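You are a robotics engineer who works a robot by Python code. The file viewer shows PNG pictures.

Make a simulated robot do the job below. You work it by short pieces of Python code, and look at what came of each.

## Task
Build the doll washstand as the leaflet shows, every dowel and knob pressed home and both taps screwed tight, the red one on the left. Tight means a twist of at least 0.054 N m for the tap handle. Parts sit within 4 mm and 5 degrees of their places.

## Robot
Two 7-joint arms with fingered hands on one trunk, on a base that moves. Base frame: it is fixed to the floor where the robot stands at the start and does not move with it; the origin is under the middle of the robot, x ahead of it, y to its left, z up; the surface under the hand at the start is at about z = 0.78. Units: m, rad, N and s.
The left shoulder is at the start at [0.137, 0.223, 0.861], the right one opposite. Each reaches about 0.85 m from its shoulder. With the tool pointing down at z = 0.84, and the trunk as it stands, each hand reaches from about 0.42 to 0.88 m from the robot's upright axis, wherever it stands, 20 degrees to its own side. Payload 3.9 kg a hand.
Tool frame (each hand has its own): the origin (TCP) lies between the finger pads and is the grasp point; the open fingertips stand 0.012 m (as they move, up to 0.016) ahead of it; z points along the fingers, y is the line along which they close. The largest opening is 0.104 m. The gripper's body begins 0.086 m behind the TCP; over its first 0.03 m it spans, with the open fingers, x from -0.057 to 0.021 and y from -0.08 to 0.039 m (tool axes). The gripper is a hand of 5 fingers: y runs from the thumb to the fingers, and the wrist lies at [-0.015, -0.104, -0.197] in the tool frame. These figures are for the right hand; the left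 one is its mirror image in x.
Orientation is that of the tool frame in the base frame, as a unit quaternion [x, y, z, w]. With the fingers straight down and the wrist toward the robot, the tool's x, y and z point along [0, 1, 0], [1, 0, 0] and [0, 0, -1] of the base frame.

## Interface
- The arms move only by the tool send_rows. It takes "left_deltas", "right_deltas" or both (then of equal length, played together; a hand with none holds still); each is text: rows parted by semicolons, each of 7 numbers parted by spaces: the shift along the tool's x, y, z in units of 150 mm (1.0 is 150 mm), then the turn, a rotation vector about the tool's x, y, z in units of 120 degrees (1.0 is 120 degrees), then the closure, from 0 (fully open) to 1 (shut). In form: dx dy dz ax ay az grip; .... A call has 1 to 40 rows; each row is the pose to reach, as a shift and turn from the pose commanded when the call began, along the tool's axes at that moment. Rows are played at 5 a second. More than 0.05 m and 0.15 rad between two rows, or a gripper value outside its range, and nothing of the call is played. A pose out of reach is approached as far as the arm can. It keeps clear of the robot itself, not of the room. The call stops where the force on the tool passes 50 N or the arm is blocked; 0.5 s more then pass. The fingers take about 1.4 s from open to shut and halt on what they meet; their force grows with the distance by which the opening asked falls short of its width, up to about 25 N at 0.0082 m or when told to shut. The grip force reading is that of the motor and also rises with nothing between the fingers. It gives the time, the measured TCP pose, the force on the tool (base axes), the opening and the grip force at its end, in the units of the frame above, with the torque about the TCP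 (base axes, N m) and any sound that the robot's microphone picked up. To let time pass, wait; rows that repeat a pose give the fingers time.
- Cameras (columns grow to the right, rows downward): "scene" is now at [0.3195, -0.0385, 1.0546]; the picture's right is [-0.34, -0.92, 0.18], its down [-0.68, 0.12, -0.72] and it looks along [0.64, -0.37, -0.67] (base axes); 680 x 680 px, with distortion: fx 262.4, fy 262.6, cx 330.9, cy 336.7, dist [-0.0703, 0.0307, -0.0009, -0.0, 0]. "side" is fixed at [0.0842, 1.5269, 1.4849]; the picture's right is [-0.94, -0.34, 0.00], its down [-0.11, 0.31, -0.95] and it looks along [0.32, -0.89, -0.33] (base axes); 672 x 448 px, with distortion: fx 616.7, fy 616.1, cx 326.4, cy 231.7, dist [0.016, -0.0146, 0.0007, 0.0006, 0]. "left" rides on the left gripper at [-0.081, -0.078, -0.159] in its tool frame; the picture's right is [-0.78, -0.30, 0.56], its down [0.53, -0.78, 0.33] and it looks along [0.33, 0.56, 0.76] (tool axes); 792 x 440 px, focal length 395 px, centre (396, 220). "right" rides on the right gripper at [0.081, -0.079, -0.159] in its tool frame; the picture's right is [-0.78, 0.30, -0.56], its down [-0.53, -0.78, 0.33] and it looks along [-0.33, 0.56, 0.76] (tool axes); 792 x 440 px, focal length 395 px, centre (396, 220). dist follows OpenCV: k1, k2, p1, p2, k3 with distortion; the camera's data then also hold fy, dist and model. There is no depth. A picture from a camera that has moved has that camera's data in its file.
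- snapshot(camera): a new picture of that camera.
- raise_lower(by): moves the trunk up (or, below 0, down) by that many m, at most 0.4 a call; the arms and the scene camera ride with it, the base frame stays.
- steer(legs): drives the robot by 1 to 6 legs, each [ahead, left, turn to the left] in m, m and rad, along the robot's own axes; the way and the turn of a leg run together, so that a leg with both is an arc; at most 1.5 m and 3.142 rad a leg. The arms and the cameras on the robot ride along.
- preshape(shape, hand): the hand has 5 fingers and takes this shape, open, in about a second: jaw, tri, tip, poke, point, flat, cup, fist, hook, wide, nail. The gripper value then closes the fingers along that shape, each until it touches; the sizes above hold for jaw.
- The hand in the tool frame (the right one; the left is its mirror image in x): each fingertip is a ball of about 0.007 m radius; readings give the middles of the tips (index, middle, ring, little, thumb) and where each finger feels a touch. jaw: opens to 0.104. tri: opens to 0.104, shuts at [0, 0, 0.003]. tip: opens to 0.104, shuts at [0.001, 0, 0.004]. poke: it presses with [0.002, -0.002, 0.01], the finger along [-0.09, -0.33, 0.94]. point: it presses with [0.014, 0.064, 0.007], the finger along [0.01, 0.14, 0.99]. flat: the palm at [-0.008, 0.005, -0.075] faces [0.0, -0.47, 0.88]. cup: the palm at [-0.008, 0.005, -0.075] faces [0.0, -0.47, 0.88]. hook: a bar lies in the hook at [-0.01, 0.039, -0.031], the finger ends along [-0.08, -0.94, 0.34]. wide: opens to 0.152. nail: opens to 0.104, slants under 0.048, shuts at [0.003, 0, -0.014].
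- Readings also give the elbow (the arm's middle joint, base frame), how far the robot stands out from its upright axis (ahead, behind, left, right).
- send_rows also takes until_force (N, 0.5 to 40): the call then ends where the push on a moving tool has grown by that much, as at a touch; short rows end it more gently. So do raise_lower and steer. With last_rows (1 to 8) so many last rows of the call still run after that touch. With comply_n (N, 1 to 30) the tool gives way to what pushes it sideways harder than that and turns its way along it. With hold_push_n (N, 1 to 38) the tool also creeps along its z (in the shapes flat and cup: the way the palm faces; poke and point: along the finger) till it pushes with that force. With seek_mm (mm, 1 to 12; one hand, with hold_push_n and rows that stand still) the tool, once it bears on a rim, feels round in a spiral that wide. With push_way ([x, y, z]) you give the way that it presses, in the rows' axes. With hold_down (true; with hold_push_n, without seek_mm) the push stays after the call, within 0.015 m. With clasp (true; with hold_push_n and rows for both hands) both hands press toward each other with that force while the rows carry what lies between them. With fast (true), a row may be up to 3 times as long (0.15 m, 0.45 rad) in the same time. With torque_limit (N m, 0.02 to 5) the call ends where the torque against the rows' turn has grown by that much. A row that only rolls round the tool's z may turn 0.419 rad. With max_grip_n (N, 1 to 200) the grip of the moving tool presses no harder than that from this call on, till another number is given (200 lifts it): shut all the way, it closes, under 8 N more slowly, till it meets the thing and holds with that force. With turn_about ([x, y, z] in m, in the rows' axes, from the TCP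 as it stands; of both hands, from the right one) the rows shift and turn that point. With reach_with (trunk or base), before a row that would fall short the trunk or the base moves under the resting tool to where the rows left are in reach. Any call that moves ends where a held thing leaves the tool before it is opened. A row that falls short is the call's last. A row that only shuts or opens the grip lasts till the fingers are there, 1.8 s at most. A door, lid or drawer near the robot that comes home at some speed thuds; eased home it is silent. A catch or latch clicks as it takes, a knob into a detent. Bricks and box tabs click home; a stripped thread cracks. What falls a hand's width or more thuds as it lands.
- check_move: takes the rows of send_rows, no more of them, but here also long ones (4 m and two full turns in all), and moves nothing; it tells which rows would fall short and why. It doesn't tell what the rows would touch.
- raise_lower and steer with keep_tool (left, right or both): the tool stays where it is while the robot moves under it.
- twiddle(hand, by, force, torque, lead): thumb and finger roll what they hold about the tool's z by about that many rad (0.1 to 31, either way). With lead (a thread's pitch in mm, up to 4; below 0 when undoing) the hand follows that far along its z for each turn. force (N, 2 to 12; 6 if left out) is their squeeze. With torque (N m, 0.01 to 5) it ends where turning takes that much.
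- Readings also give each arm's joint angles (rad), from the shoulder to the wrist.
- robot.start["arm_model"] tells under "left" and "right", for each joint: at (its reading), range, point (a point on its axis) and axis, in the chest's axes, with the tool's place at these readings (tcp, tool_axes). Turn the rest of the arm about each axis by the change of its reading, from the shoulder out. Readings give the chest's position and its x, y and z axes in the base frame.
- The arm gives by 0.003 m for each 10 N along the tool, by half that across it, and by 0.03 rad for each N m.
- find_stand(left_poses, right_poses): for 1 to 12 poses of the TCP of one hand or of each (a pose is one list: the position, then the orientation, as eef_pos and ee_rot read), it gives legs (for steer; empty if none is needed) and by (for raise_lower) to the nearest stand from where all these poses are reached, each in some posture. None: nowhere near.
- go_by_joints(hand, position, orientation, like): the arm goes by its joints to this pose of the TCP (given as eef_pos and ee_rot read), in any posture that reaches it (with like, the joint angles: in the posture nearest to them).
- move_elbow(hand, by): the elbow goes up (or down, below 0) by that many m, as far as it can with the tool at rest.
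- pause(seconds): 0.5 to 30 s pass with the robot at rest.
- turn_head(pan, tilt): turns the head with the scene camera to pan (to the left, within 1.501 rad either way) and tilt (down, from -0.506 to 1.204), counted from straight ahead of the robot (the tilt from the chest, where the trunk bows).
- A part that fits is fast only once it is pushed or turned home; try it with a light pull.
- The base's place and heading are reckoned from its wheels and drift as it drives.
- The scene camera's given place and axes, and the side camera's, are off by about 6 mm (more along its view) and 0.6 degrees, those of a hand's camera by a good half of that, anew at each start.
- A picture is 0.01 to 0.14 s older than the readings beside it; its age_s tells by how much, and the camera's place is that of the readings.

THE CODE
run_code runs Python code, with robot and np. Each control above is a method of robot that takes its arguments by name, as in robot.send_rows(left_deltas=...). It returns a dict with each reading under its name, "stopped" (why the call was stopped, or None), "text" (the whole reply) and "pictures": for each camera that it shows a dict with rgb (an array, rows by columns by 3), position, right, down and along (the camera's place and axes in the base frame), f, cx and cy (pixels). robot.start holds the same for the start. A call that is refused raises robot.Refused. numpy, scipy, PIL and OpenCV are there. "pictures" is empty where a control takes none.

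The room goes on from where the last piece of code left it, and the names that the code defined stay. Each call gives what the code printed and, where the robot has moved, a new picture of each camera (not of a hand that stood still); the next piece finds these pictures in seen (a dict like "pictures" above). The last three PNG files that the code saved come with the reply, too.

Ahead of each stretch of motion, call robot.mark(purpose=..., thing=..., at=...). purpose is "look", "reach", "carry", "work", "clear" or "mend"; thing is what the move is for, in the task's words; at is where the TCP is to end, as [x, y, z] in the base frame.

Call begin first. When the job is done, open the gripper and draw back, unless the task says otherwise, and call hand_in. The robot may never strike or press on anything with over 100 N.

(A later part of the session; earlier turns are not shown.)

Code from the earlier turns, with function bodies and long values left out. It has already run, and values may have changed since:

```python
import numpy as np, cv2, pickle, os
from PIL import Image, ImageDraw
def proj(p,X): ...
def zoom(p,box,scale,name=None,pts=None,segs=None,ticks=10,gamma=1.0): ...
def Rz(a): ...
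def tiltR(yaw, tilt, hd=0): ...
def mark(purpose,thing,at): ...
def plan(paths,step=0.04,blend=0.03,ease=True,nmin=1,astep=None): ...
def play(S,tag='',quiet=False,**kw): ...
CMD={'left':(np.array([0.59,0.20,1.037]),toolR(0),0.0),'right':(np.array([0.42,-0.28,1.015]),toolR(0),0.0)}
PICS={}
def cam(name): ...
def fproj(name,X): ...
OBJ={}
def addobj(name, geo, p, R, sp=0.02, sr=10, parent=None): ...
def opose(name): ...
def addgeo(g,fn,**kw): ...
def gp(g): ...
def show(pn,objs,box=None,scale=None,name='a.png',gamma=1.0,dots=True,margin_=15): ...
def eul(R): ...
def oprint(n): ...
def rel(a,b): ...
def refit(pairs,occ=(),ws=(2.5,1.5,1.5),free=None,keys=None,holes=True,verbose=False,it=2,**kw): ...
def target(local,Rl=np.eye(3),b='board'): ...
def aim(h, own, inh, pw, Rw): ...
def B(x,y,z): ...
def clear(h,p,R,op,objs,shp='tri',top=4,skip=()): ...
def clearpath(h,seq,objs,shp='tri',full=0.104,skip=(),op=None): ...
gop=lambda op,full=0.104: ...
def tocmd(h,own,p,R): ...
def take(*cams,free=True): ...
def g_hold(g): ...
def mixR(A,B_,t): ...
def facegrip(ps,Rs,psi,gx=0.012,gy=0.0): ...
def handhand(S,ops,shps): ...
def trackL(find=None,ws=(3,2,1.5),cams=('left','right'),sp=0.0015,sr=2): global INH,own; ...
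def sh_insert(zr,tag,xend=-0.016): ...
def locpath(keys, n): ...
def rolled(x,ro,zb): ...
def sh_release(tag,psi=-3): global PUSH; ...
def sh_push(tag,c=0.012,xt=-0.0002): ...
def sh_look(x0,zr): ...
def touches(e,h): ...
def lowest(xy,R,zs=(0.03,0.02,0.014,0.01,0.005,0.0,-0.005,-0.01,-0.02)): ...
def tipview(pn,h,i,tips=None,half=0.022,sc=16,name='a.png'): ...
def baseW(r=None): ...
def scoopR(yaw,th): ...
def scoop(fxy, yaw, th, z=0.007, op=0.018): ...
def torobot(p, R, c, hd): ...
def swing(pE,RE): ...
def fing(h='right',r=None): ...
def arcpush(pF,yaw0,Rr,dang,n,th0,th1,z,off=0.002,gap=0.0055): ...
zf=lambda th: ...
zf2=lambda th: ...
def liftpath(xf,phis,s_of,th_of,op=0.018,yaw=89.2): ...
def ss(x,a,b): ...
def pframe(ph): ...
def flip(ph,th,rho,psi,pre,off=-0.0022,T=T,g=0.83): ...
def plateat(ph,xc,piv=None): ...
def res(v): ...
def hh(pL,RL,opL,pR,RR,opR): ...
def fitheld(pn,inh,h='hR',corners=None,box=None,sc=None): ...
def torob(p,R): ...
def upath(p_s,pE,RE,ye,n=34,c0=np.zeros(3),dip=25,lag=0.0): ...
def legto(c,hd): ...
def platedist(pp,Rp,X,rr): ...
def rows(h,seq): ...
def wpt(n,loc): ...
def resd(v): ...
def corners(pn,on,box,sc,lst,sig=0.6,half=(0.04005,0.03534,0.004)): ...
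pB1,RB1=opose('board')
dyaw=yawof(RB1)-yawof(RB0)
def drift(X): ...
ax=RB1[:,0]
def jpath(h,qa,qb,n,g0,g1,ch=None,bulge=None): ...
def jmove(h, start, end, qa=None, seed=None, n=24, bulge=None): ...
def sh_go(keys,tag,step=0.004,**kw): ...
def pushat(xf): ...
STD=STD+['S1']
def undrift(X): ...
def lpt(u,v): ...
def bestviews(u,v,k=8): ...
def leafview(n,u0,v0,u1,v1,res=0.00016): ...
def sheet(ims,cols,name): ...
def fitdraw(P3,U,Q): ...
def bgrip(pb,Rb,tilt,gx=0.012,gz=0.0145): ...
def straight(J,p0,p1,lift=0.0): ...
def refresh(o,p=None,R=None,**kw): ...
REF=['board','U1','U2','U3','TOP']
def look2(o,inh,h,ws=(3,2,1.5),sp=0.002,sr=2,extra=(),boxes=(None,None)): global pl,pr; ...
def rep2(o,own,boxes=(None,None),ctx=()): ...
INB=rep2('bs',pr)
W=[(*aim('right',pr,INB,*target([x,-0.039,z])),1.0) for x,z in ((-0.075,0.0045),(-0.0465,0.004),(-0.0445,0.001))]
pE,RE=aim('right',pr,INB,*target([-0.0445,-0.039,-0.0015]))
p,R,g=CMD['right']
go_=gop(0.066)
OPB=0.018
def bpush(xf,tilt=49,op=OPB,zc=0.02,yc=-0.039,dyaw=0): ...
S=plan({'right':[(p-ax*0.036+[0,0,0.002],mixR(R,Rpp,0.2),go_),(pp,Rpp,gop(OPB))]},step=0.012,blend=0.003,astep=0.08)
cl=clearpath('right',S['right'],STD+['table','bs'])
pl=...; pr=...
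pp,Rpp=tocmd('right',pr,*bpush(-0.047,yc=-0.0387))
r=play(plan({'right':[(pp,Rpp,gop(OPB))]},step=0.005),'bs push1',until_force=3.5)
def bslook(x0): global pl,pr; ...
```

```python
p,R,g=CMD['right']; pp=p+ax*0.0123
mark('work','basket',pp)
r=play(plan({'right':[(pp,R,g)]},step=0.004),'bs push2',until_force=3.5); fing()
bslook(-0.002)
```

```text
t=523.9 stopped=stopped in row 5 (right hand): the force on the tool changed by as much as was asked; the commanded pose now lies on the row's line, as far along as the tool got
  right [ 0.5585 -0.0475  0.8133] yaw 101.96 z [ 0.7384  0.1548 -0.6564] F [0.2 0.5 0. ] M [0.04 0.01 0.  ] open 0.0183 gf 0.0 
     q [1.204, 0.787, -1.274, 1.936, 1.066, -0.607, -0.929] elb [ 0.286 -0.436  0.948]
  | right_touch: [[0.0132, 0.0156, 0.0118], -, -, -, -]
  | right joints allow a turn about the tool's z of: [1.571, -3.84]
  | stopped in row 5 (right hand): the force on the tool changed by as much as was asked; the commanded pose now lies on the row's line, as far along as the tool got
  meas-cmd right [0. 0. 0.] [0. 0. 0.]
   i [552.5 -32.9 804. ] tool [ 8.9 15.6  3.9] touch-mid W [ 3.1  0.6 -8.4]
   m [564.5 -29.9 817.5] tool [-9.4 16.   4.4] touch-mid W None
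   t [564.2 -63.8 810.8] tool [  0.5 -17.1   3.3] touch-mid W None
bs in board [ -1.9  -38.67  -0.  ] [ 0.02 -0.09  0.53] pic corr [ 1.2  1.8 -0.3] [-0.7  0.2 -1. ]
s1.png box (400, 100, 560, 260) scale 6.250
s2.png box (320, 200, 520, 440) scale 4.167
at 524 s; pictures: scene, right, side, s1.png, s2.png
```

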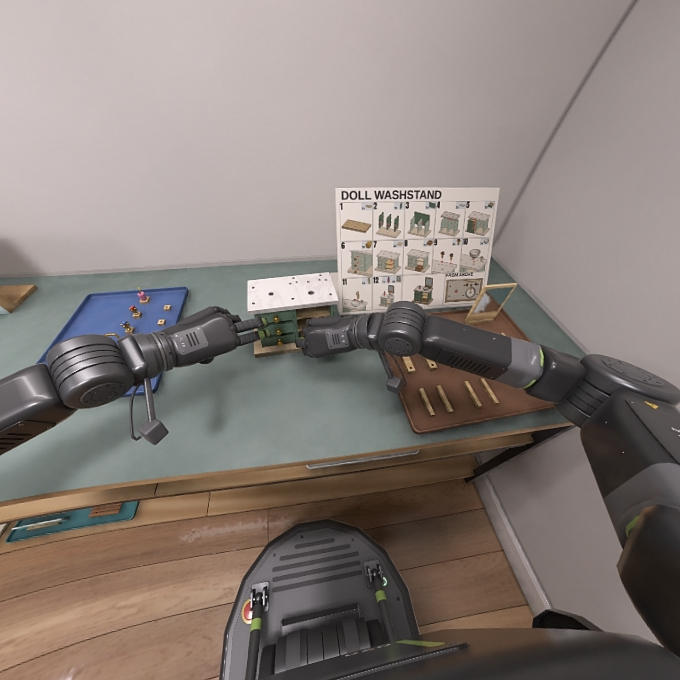

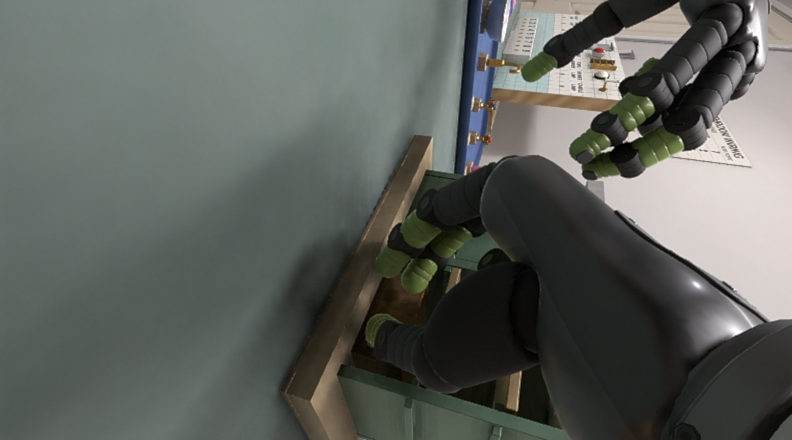

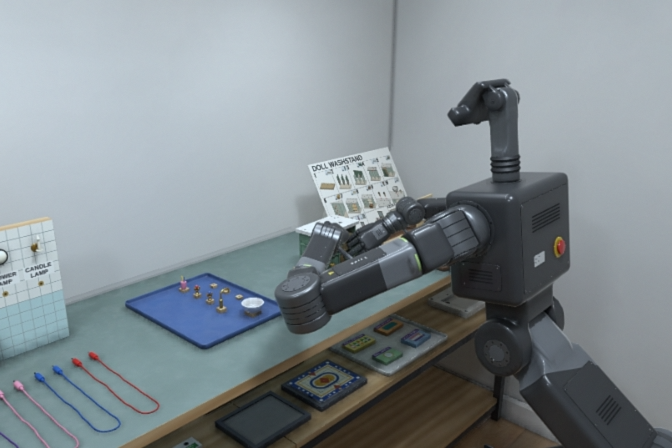

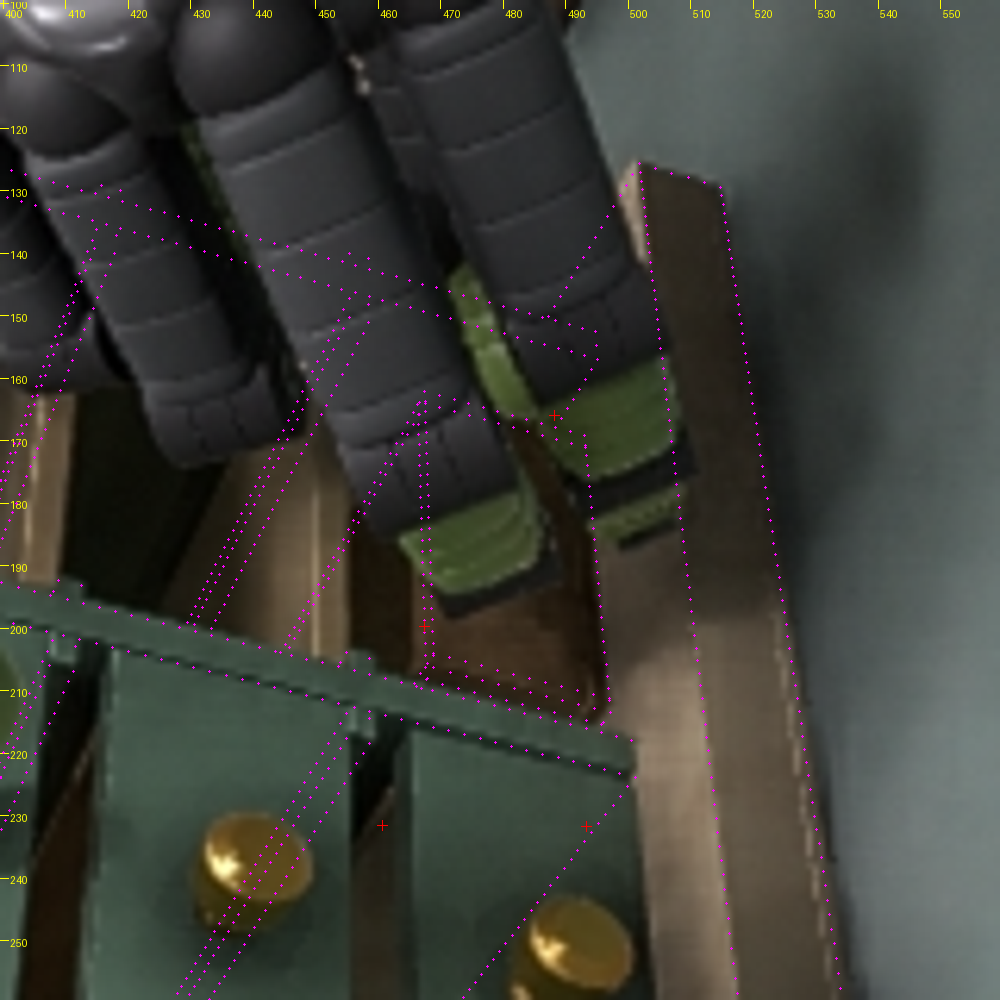

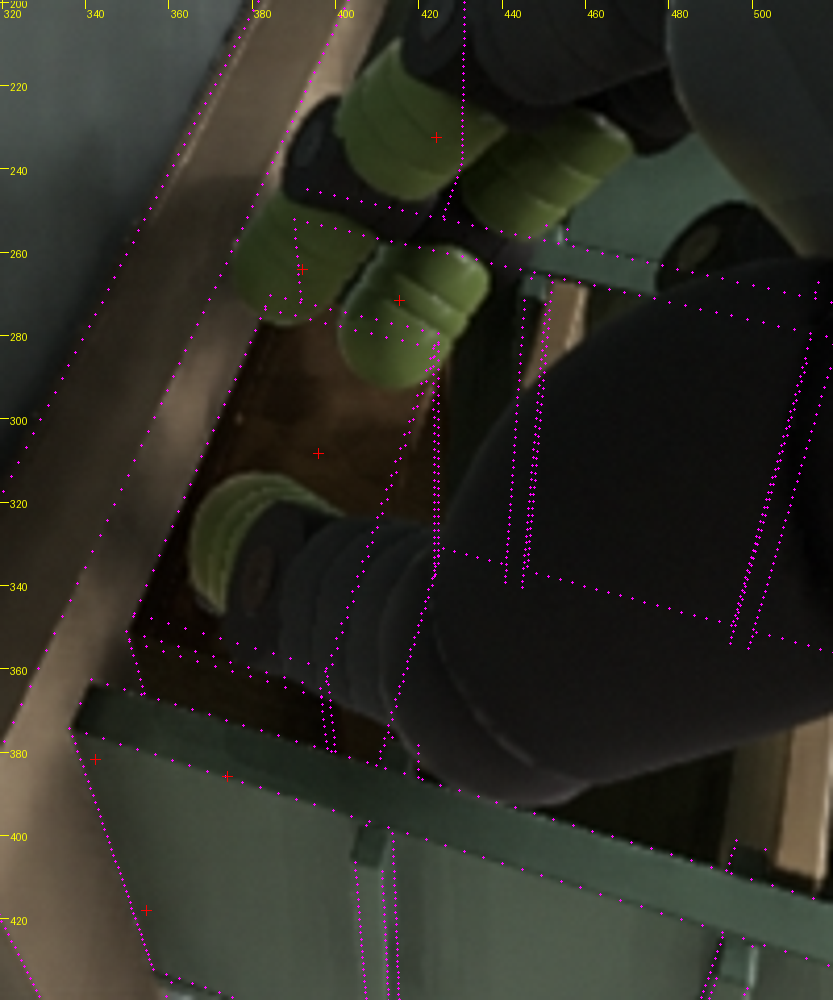

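```python
import time
print(pl,pr); oprint('bs'); print(rel('bs','board')[0]*1000, gp('bask'))
ps=take('scene')
zoom(cam(pl),(0,0,792,440),1.7,'a.png',ticks=50)
zoom(cam(pr),(0,0,792,440),1.7,'b.png',ticks=50)
zoom(cam(ps),(200,200,460,460),4,'c.png',ticks=20)
```

```text
L239 R240
bs [611.8 -40.9 793.5] rpy [ 0.03 -0.1   3.6 ] sd [0.25 0.67 0.15] [0.19 0.19 0.82]
[ -1.9045 -38.6737  -0.0047] {'d': 63.36, 'w': 53.07, 'h': 24.65, 't': 2.5}
at 524 s; pictures: a.png, b.png, c.png
```

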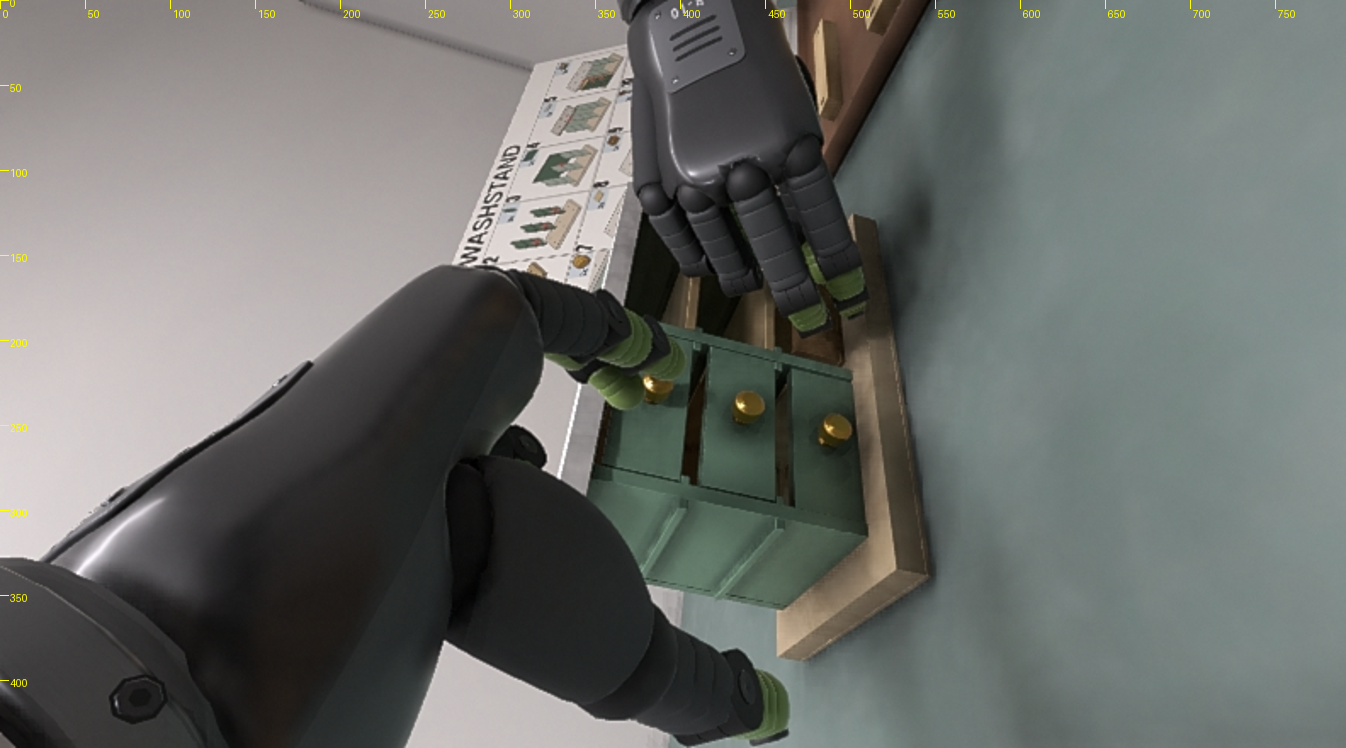

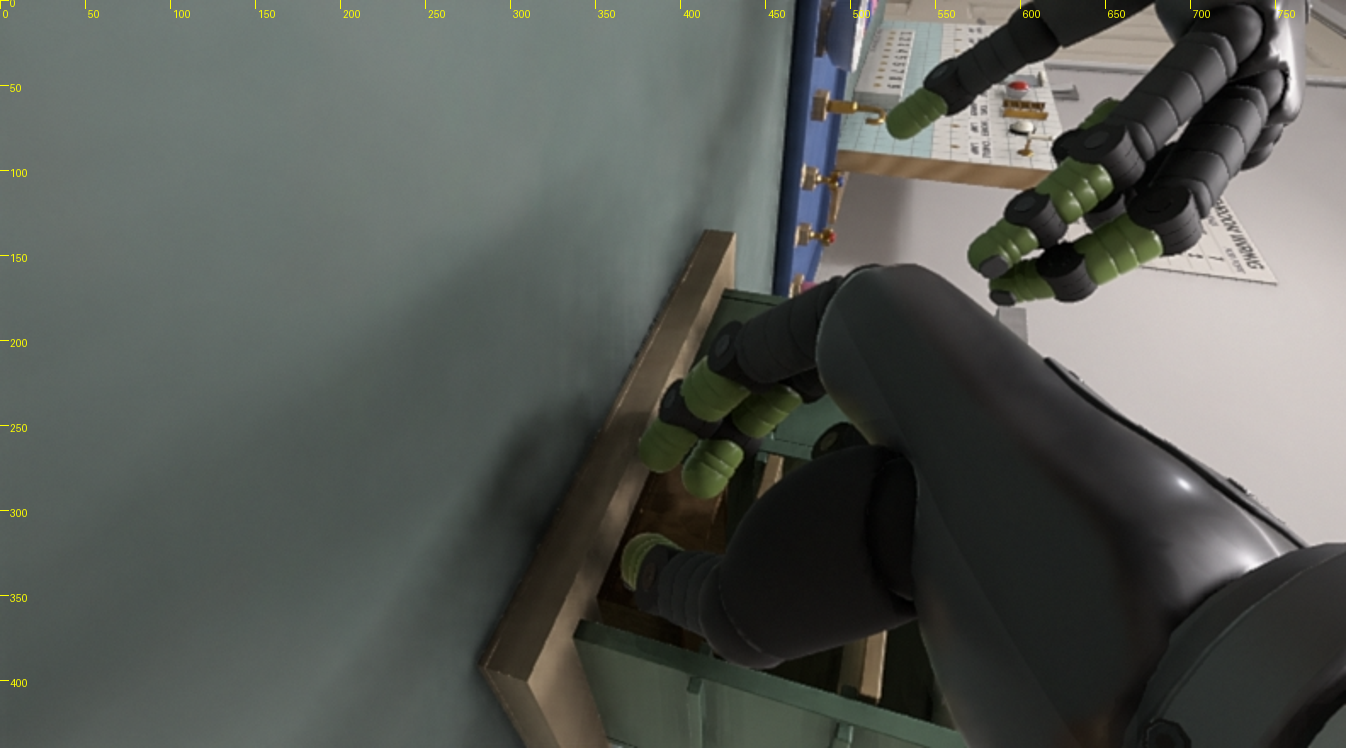

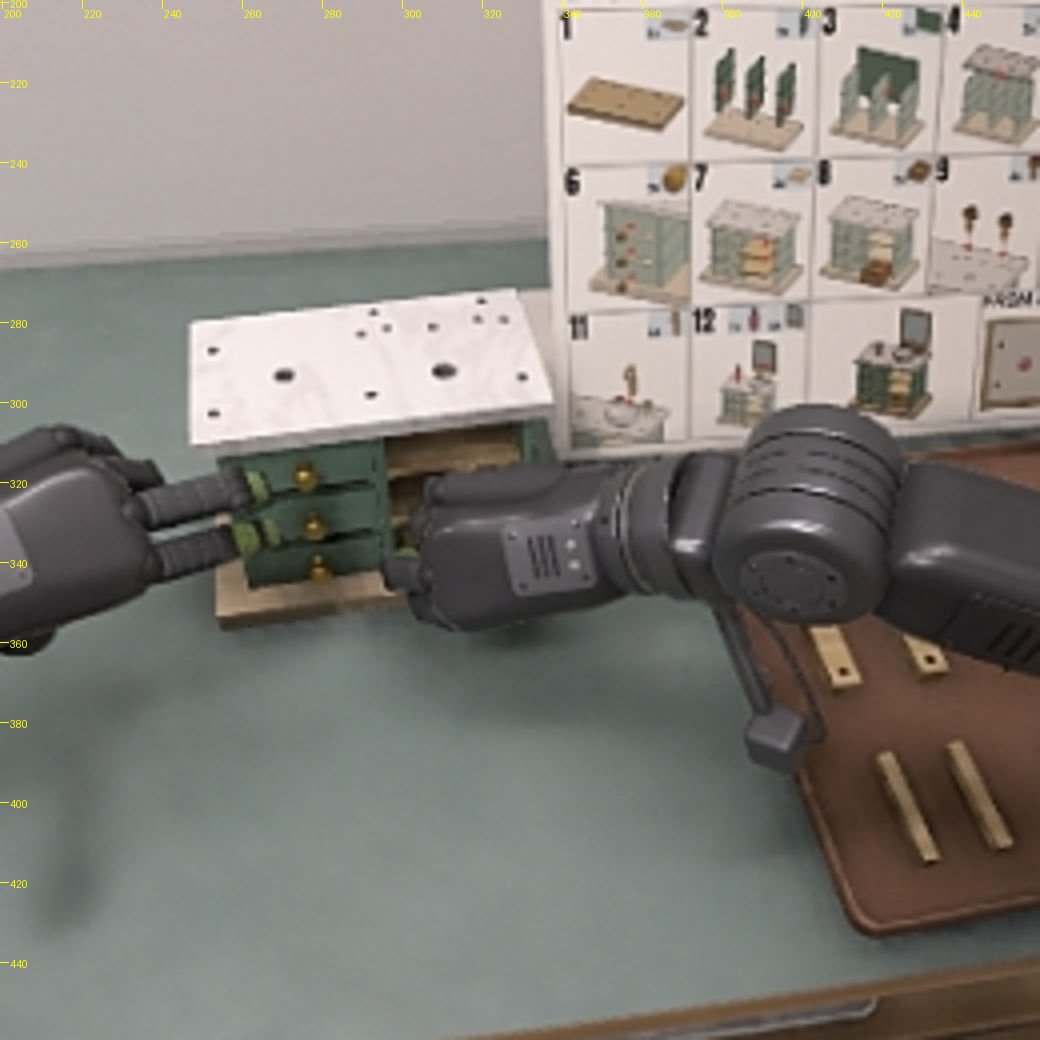

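```python
def guides(pn,box,sc,name,gamma=0.55,xs=(-0.046,-0.040,-0.034)):
    c=cam(pn); pb,Rb=opose('board')
    segs=[(pb+Rb@np.array([x,-0.075,0]),pb+Rb@np.array([x,-0.004,0])) for x in xs]
    im=zoom(c,box,sc,None,gamma=gamma); d=ImageDraw.Draw(im)
    for a,b in segs:
        for t in np.linspace(0,1,15):
            q=fproj(pn,a+(b-a)*t); x,y=(q[0]-box[0]+0.5)*sc,(q[1]-box[1]+0.5)*sc; d.ellipse([x-1.5,y-1.5,x+1.5,y+1.5],fill=(255,0,255))
    im.save(name)
guides(pl,(450,160,530,240),12,'a.png'); guides(pr,(325,250,445,390),7.5,'b.png')
oprint('board'); print(pB1)
```

```text
board [611.7  -2.2 793.5] rpy [ 0.01 -0.01  3.07] sd [0.73 0.75 0.42] [0.03 0.03 0.12]
[ 0.6117 -0.0022  0.7935]
at 524 s; pictures: a.png, b.png
```

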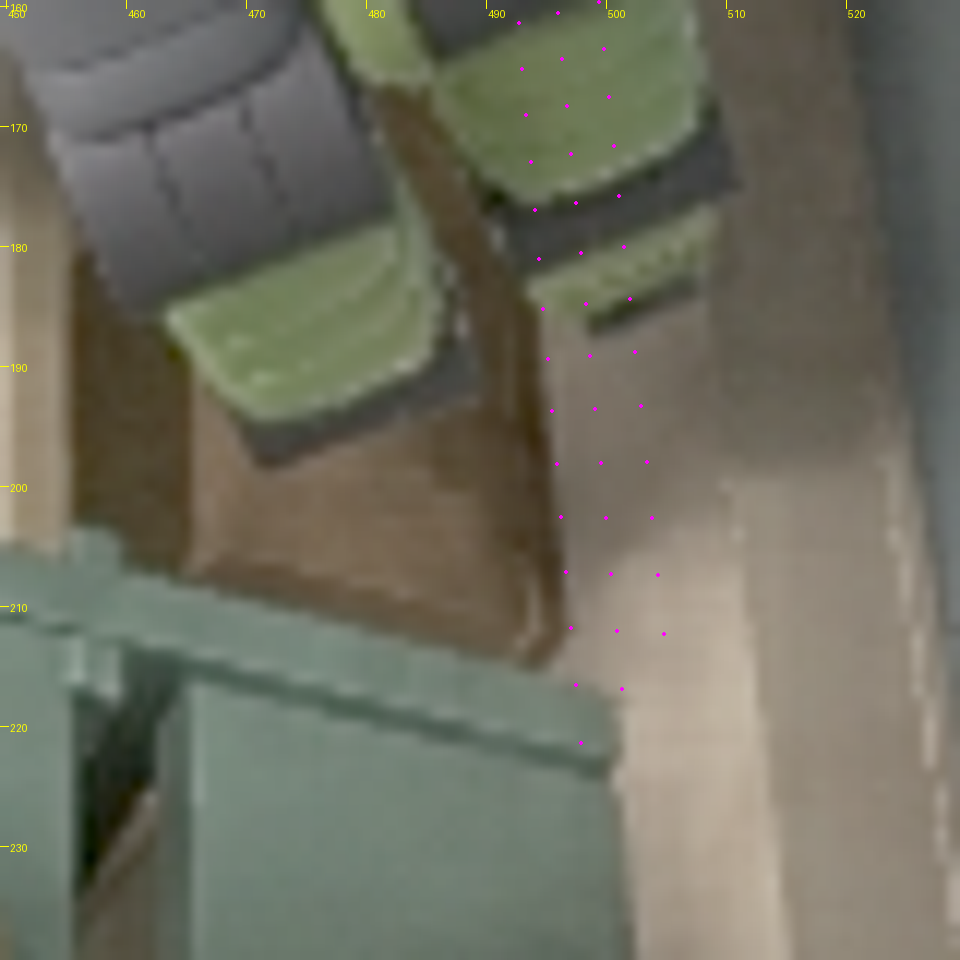

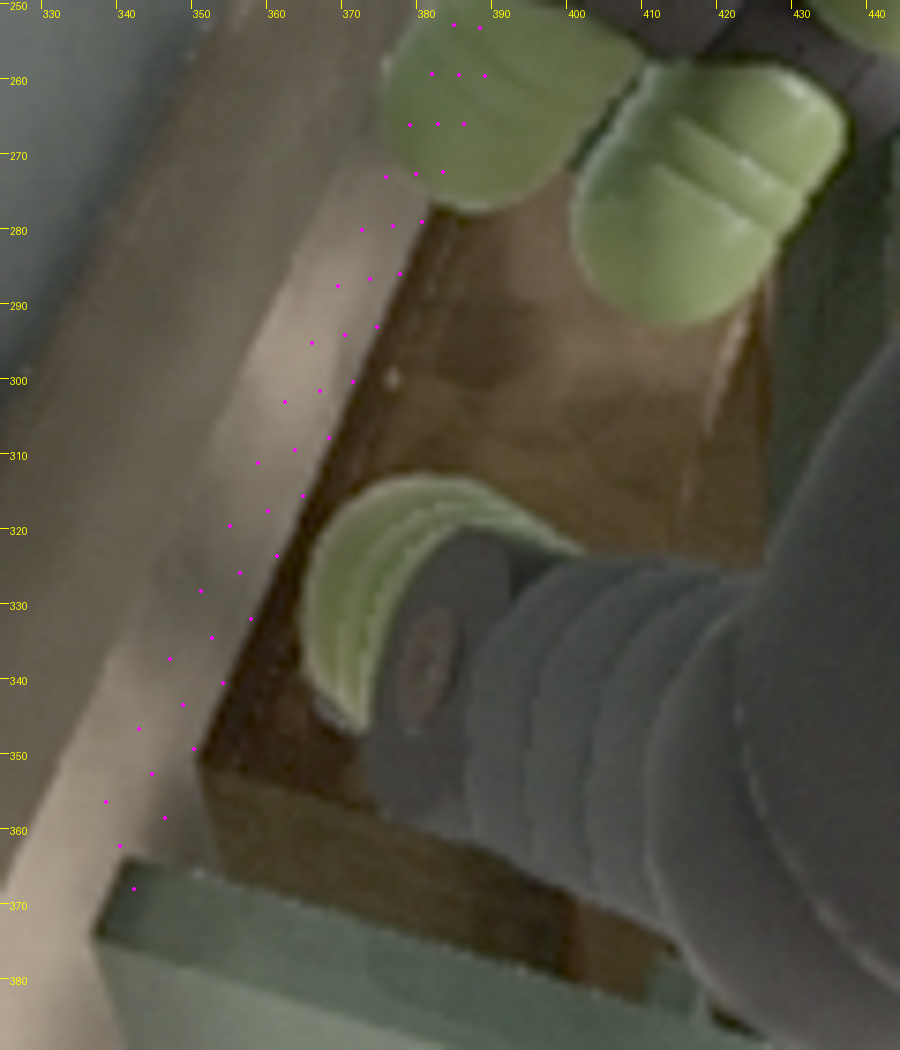

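```python
ims=[leafview(n,0.0,0.0,1.0,1.0,0.0003) for n in ('R62',)]
ims[0].save('a.png'); print(ims[0].size)
print([ (k,np.round(opose(k)[0],4)) for k in OBJ if k.startswith('p_')])
L=[n for n in PICS if n[0]=='L' and n[1:].isdigit() and 140<=int(n[1:])<=170]
X=undrift(np.array([0.695,0.4,0.81]))
for n in L:
    c=cam(n); print(n,np.round(proj(c,X)),round(np.linalg.norm(X-c['position']),3),np.round(c['position'],3))
```

```text
(1334, 980)
[('p_k1', array([0.7409, 0.3299, 0.7996])), ('p_k2', array([0.6864, 0.3304, 0.7997])), ('p_k3', array([0.6315, 0.3311, 0.7997])), ('p_red', array([0.7222, 0.4   , 0.814 ])), ('p_blue', array([0.6671, 0.4004, 0.8145])), ('p_redbase', array([0.7216, 0.4003, 0.7934])), ('p_bluebase', array([0.6672, 0.4012, 0.7929])), ('p_cuptop', array([0.7814, 0.3996, 0.8108])), ('p_brushY', array([0.7868, 0.3999, 0.8263])), ('p_brushB', array([0.7767, 0.3991, 0.8262])), ('p_spcyl', array([0.607 , 0.4106, 0.8163])), ('p_spbend', array([0.6081, 0.4093, 0.8384])), ('p_spbend2', array([0.6073, 0.3852, 0.8399])), ('p_spnoz', array([0.6069, 0.3846, 0.8282])), ('p_drain', array([0.5367, 0.3659, 0.7977]))]
L141 [243. 278.] 0.22 [0.71  0.256 0.981]
L142 [270. 304.] 0.248 [0.71  0.256 1.016]
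L143 [ 939. 1324.] 0.457 [0.352 0.09  0.819]
L145 [ 982. 1391.] 0.446 [0.365 0.093 0.817]
L147 [1006. 1446.] 0.44 [0.373 0.093 0.815]
L148 [1010. 1449.] 0.437 [0.375 0.094 0.816]
L152 [1006. 1454.] 0.437 [0.375 0.095 0.815]
L153 [ 994. 1450.] 0.438 [0.375 0.094 0.816]
L154 [ 982. 1409.] 0.441 [0.371 0.093 0.818]
L155 [344. 240.] 0.245 [0.672 0.251 1.009]
L156 [327. 216.] 0.227 [0.671 0.248 0.983]
L157 [325. 213.] 0.227 [0.671 0.247 0.982]
L158 [343. 236.] 0.248 [0.671 0.247 1.01 ]
L159 [1070. 1277.] 0.45 [0.359 0.095 0.834]
L160 [1133. 1368.] 0.441 [0.368 0.098 0.837]
L161 [1175. 1432.] 0.436 [0.376 0.097 0.837]
L162 [1120. 1346.] 0.445 [0.363 0.097 0.838]
L163 [274. 307.] 0.258 [0.552 0.308 1.007]
L164 [244. 290.] 0.24 [0.55  0.307 0.98 ]
L165 [244. 290.] 0.239 [0.55  0.307 0.98 ]
L166 [1232. 1288.] 0.451 [0.36  0.095 0.857]
L167 [1325. 1415.] 0.439 [0.37  0.101 0.859]
L168 [1382. 1482.] 0.433 [0.378 0.101 0.86 ]
L169 [ 381. 1126.] 0.428 [0.341 0.177 0.917]
at 524 s; pictures: a.png
```

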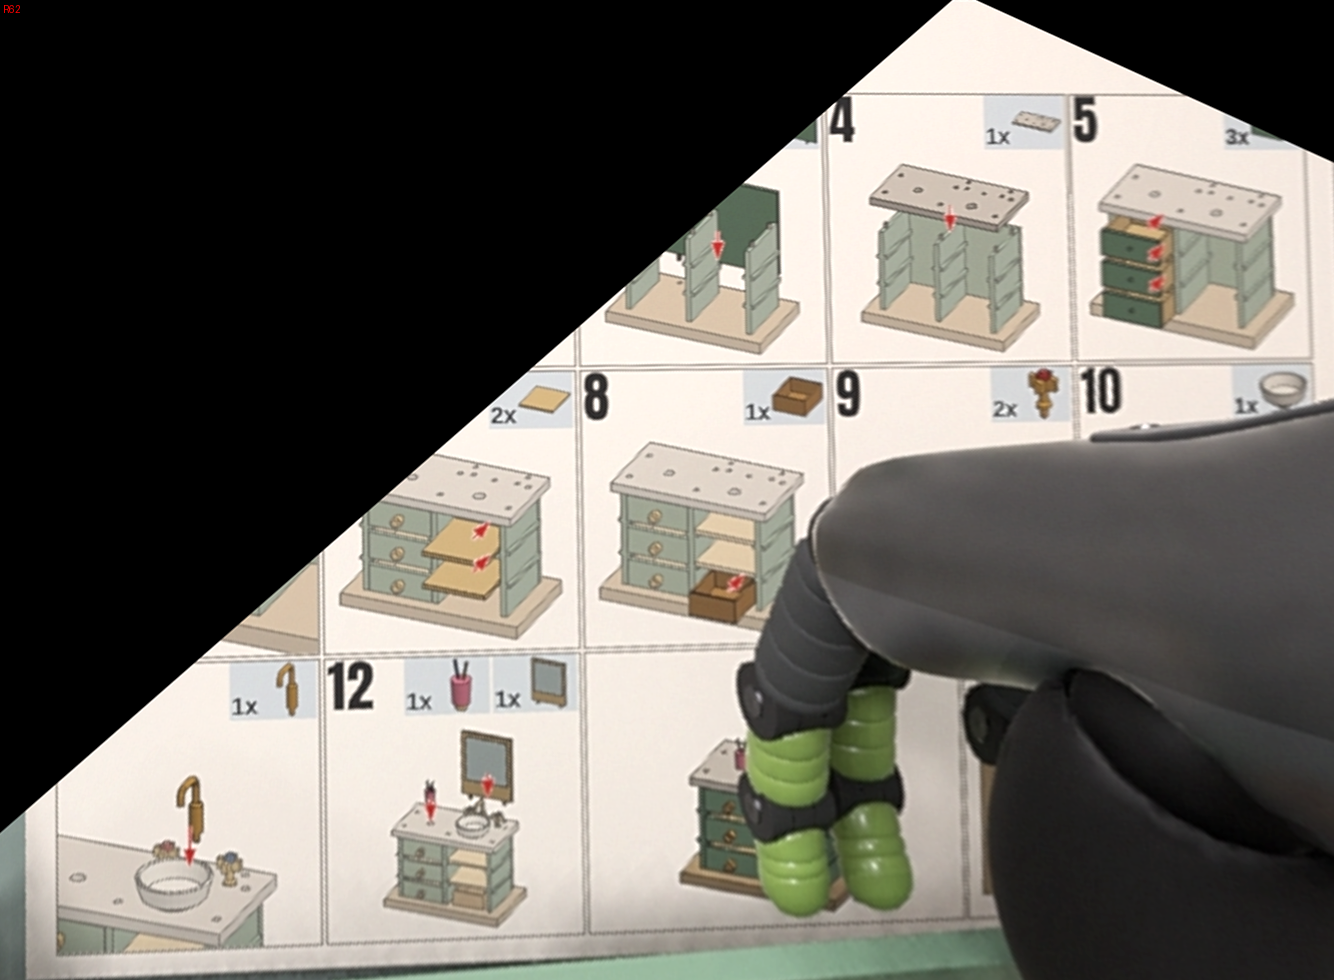

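```python
def sheet(ims,name,cols=None):
    cols=cols or len(ims); w=max(i.width for i in ims); h=max(i.height for i in ims); r=(len(ims)+cols-1)//cols
    S=Image.new('RGB',(w*cols,h*r))
    for k,i in enumerate(ims): S.paste(i,((k%cols)*w,(k//cols)*h))
    S.save(name); return S
def around(n,X,r=35,sc=6,old=None,gamma=0.8,pts=None):
    old=int(n[1:])<208 if old is None else old
    c=cam(n); uv=proj(c,undrift(X) if old else X); box=tuple(int(v) for v in (uv[0]-r,uv[1]-r,uv[0]+r,uv[1]+r))
    im=zoom(c,box,sc,gamma=gamma,pts=pts); ImageDraw.Draw(im).text((20,im.height-14),n+str(box),fill='white'); return im
Xr=np.array([0.7222,0.400,0.805]); Xb=np.array([0.6671,0.4004,0.805])
sheet([around(n,X,32,7) for X in (Xr,Xb) for n in ('L141','L156','L164')],'a.png',3)
sheet([leafview(n,0.6,0.36,1.0,0.68,0.00017) for n in ('R92','R83')],'b.png',1)
sheet([around('R240',X,16,14) for X in (Xr,Xb)],'c.png',2)
```

```text
code284:5: RuntimeWarning: divide by zero encountered in divide
  im=np.clip(im*240/np.percentile(im,90),0,255).astype(np.uint8); I=Image.fromarray(im); ImageDraw.Draw(I).text((3,3),n,fill='red'); return I
code284:5: RuntimeWarning: invalid value encountered in divide
  im=np.clip(im*240/np.percentile(im,90),0,255).astype(np.uint8); I=Image.fromarray(im); ImageDraw.Draw(I).text((3,3),n,fill='red'); return I
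code284:5: RuntimeWarning: invalid value encountered in cast
  im=np.clip(im*240/np.percentile(im,90),0,255).astype(np.uint8); I=Image.fromarray(im); ImageDraw.Draw(I).text((3,3),n,fill='red'); return I
at 524 s; pictures: a.png, b.png, c.png
```

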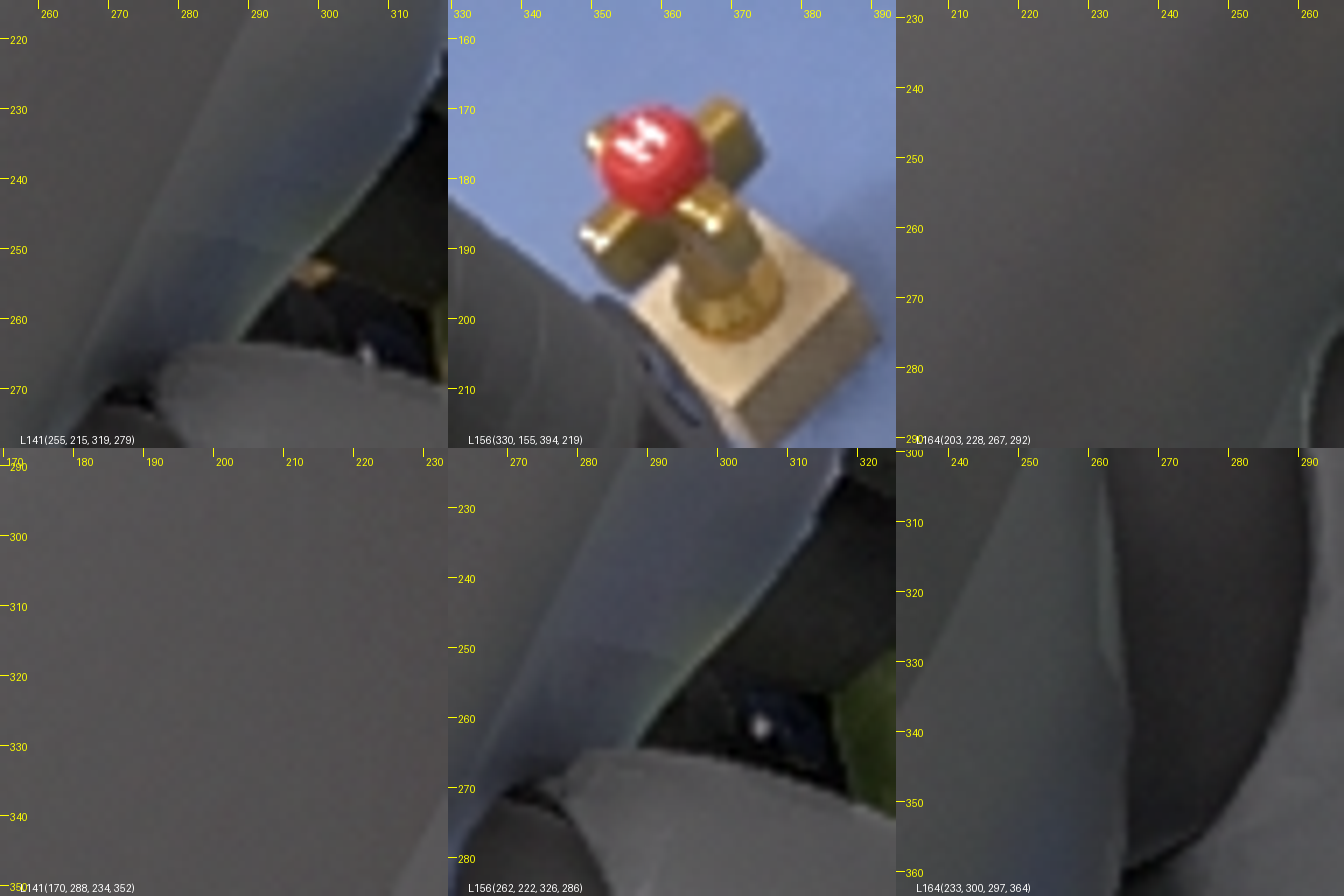

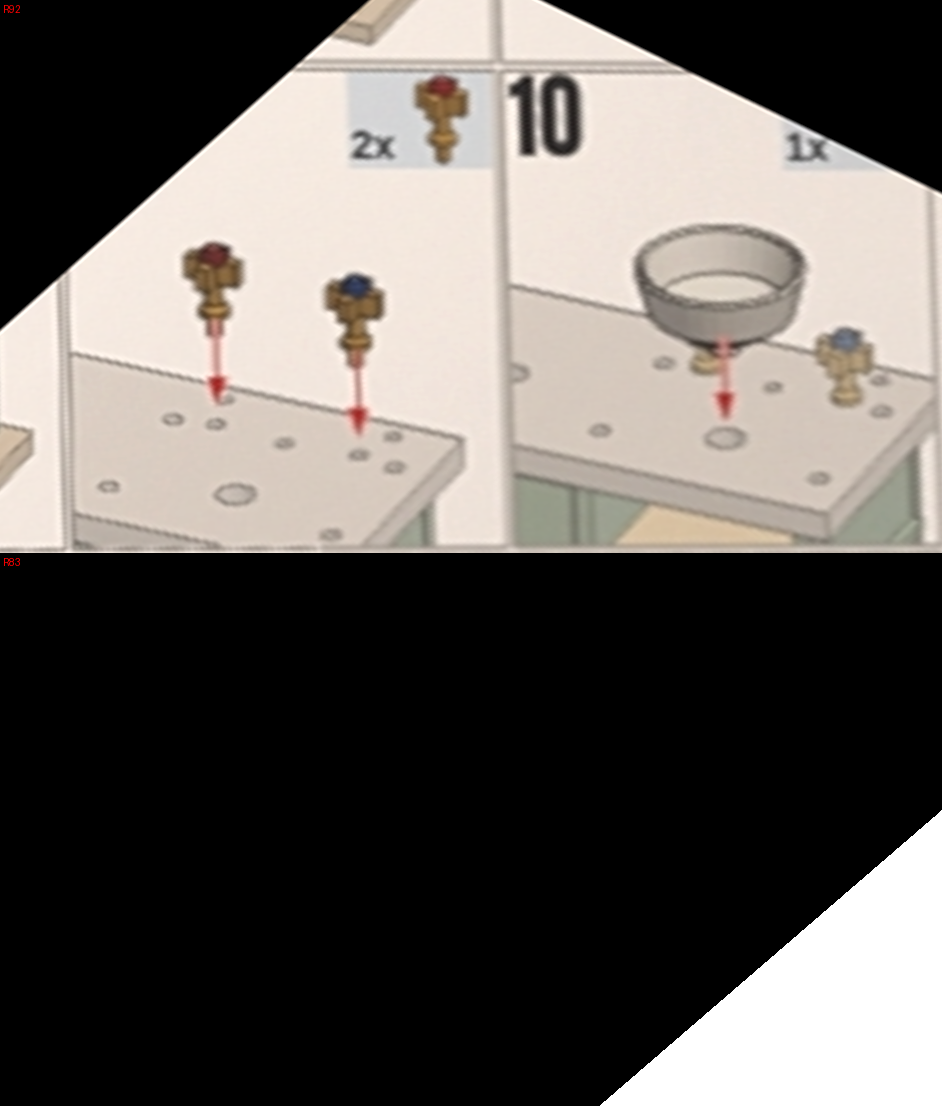

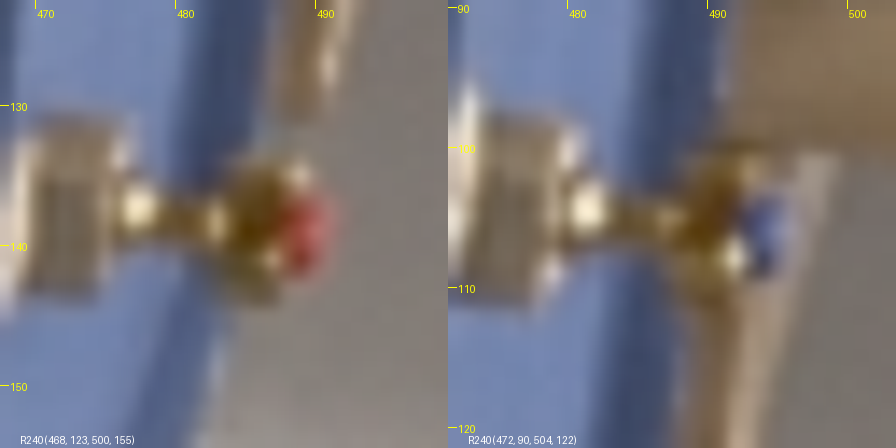

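```python
def g_tap(g):
    L,w,z1,z2=g['L']/2,g['w']/2,g['z1'],g['z2']; rc=g['rc']; zc=g['zc']
    return dict(lathe=[[(g['rp'],-g['lp']),(g['rp'],0),(g['rk'],0),(g['rk'],g['hk']),(g['rs'],g['hk']+0.0002),(g['rs'],z1)]],
                boxes=[((-L,-w,z1),(L,w,z2)),((-w,-L,z1),(w,L,z2))],balls=[((0,0,zc),rc)])
addgeo('tap',g_tap,rp=(2.2,0.2),lp=(7,0.5),rk=(4.5,0.5),hk=(2,0.7),rs=(2.6,0.5),z1=(11,2),z2=(19,2),L=(16,2),w=(4,1),zc=(19.5,2),rc=(4.2,0.6))
print(gp('khold')); print([ (k,OBJ[k]['geo'],np.round(opose(k)[0],4),eul(opose(k)[1])) for k in OBJ if OBJ[k]['geo'] in('khold',)])
addgeo('thold',g_hold,a=(16,2),h=(10,1.5))
po=undrift(np.array([0.7216,0.4003,0.7934])); print(po,dyaw)
addobj('hr0','thold',po,np.eye(3),sp=0.002,sr=[0.1,0.1,4]); addobj('tr0','tap',[0,0,0],np.eye(3),sp=[0.0003,0.0003,0.0001],sr=[0.5,0.5,8],parent='hr0')
sheet([show(n,['hr0','tr0'],name=None,scale=10,margin_=8) for n in ('L155','L156','L157','L158')],'a.png',2)
sheet([around(n,X,32,7) for X in (Xr,Xb) for n in ('L155','L158','L163')],'b.png',3)
```

```text
{'a': 14.75, 'h': 7.7}
[('Hk1', 'khold', array([0.7436, 0.3232, 0.7903]), array([0., 0., 0.])), ('Hk2', 'khold', array([0.6873, 0.3234, 0.7903]), array([-0.  , -0.  , -0.51])), ('Hk3', 'khold', array([0.6309, 0.3227, 0.7903]), array([-0.  , -0.  ,  0.11]))]
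[0.7213 0.3933 0.7934] -0.0519113112220273
None box (353, 188, 409, 251) scale 10.000
None box (337, 161, 397, 230) scale 10.000
None box (335, 158, 396, 227) scale 10.000
None box (351, 185, 407, 248) scale 10.000
at 524 s; pictures: a.png, b.png
```

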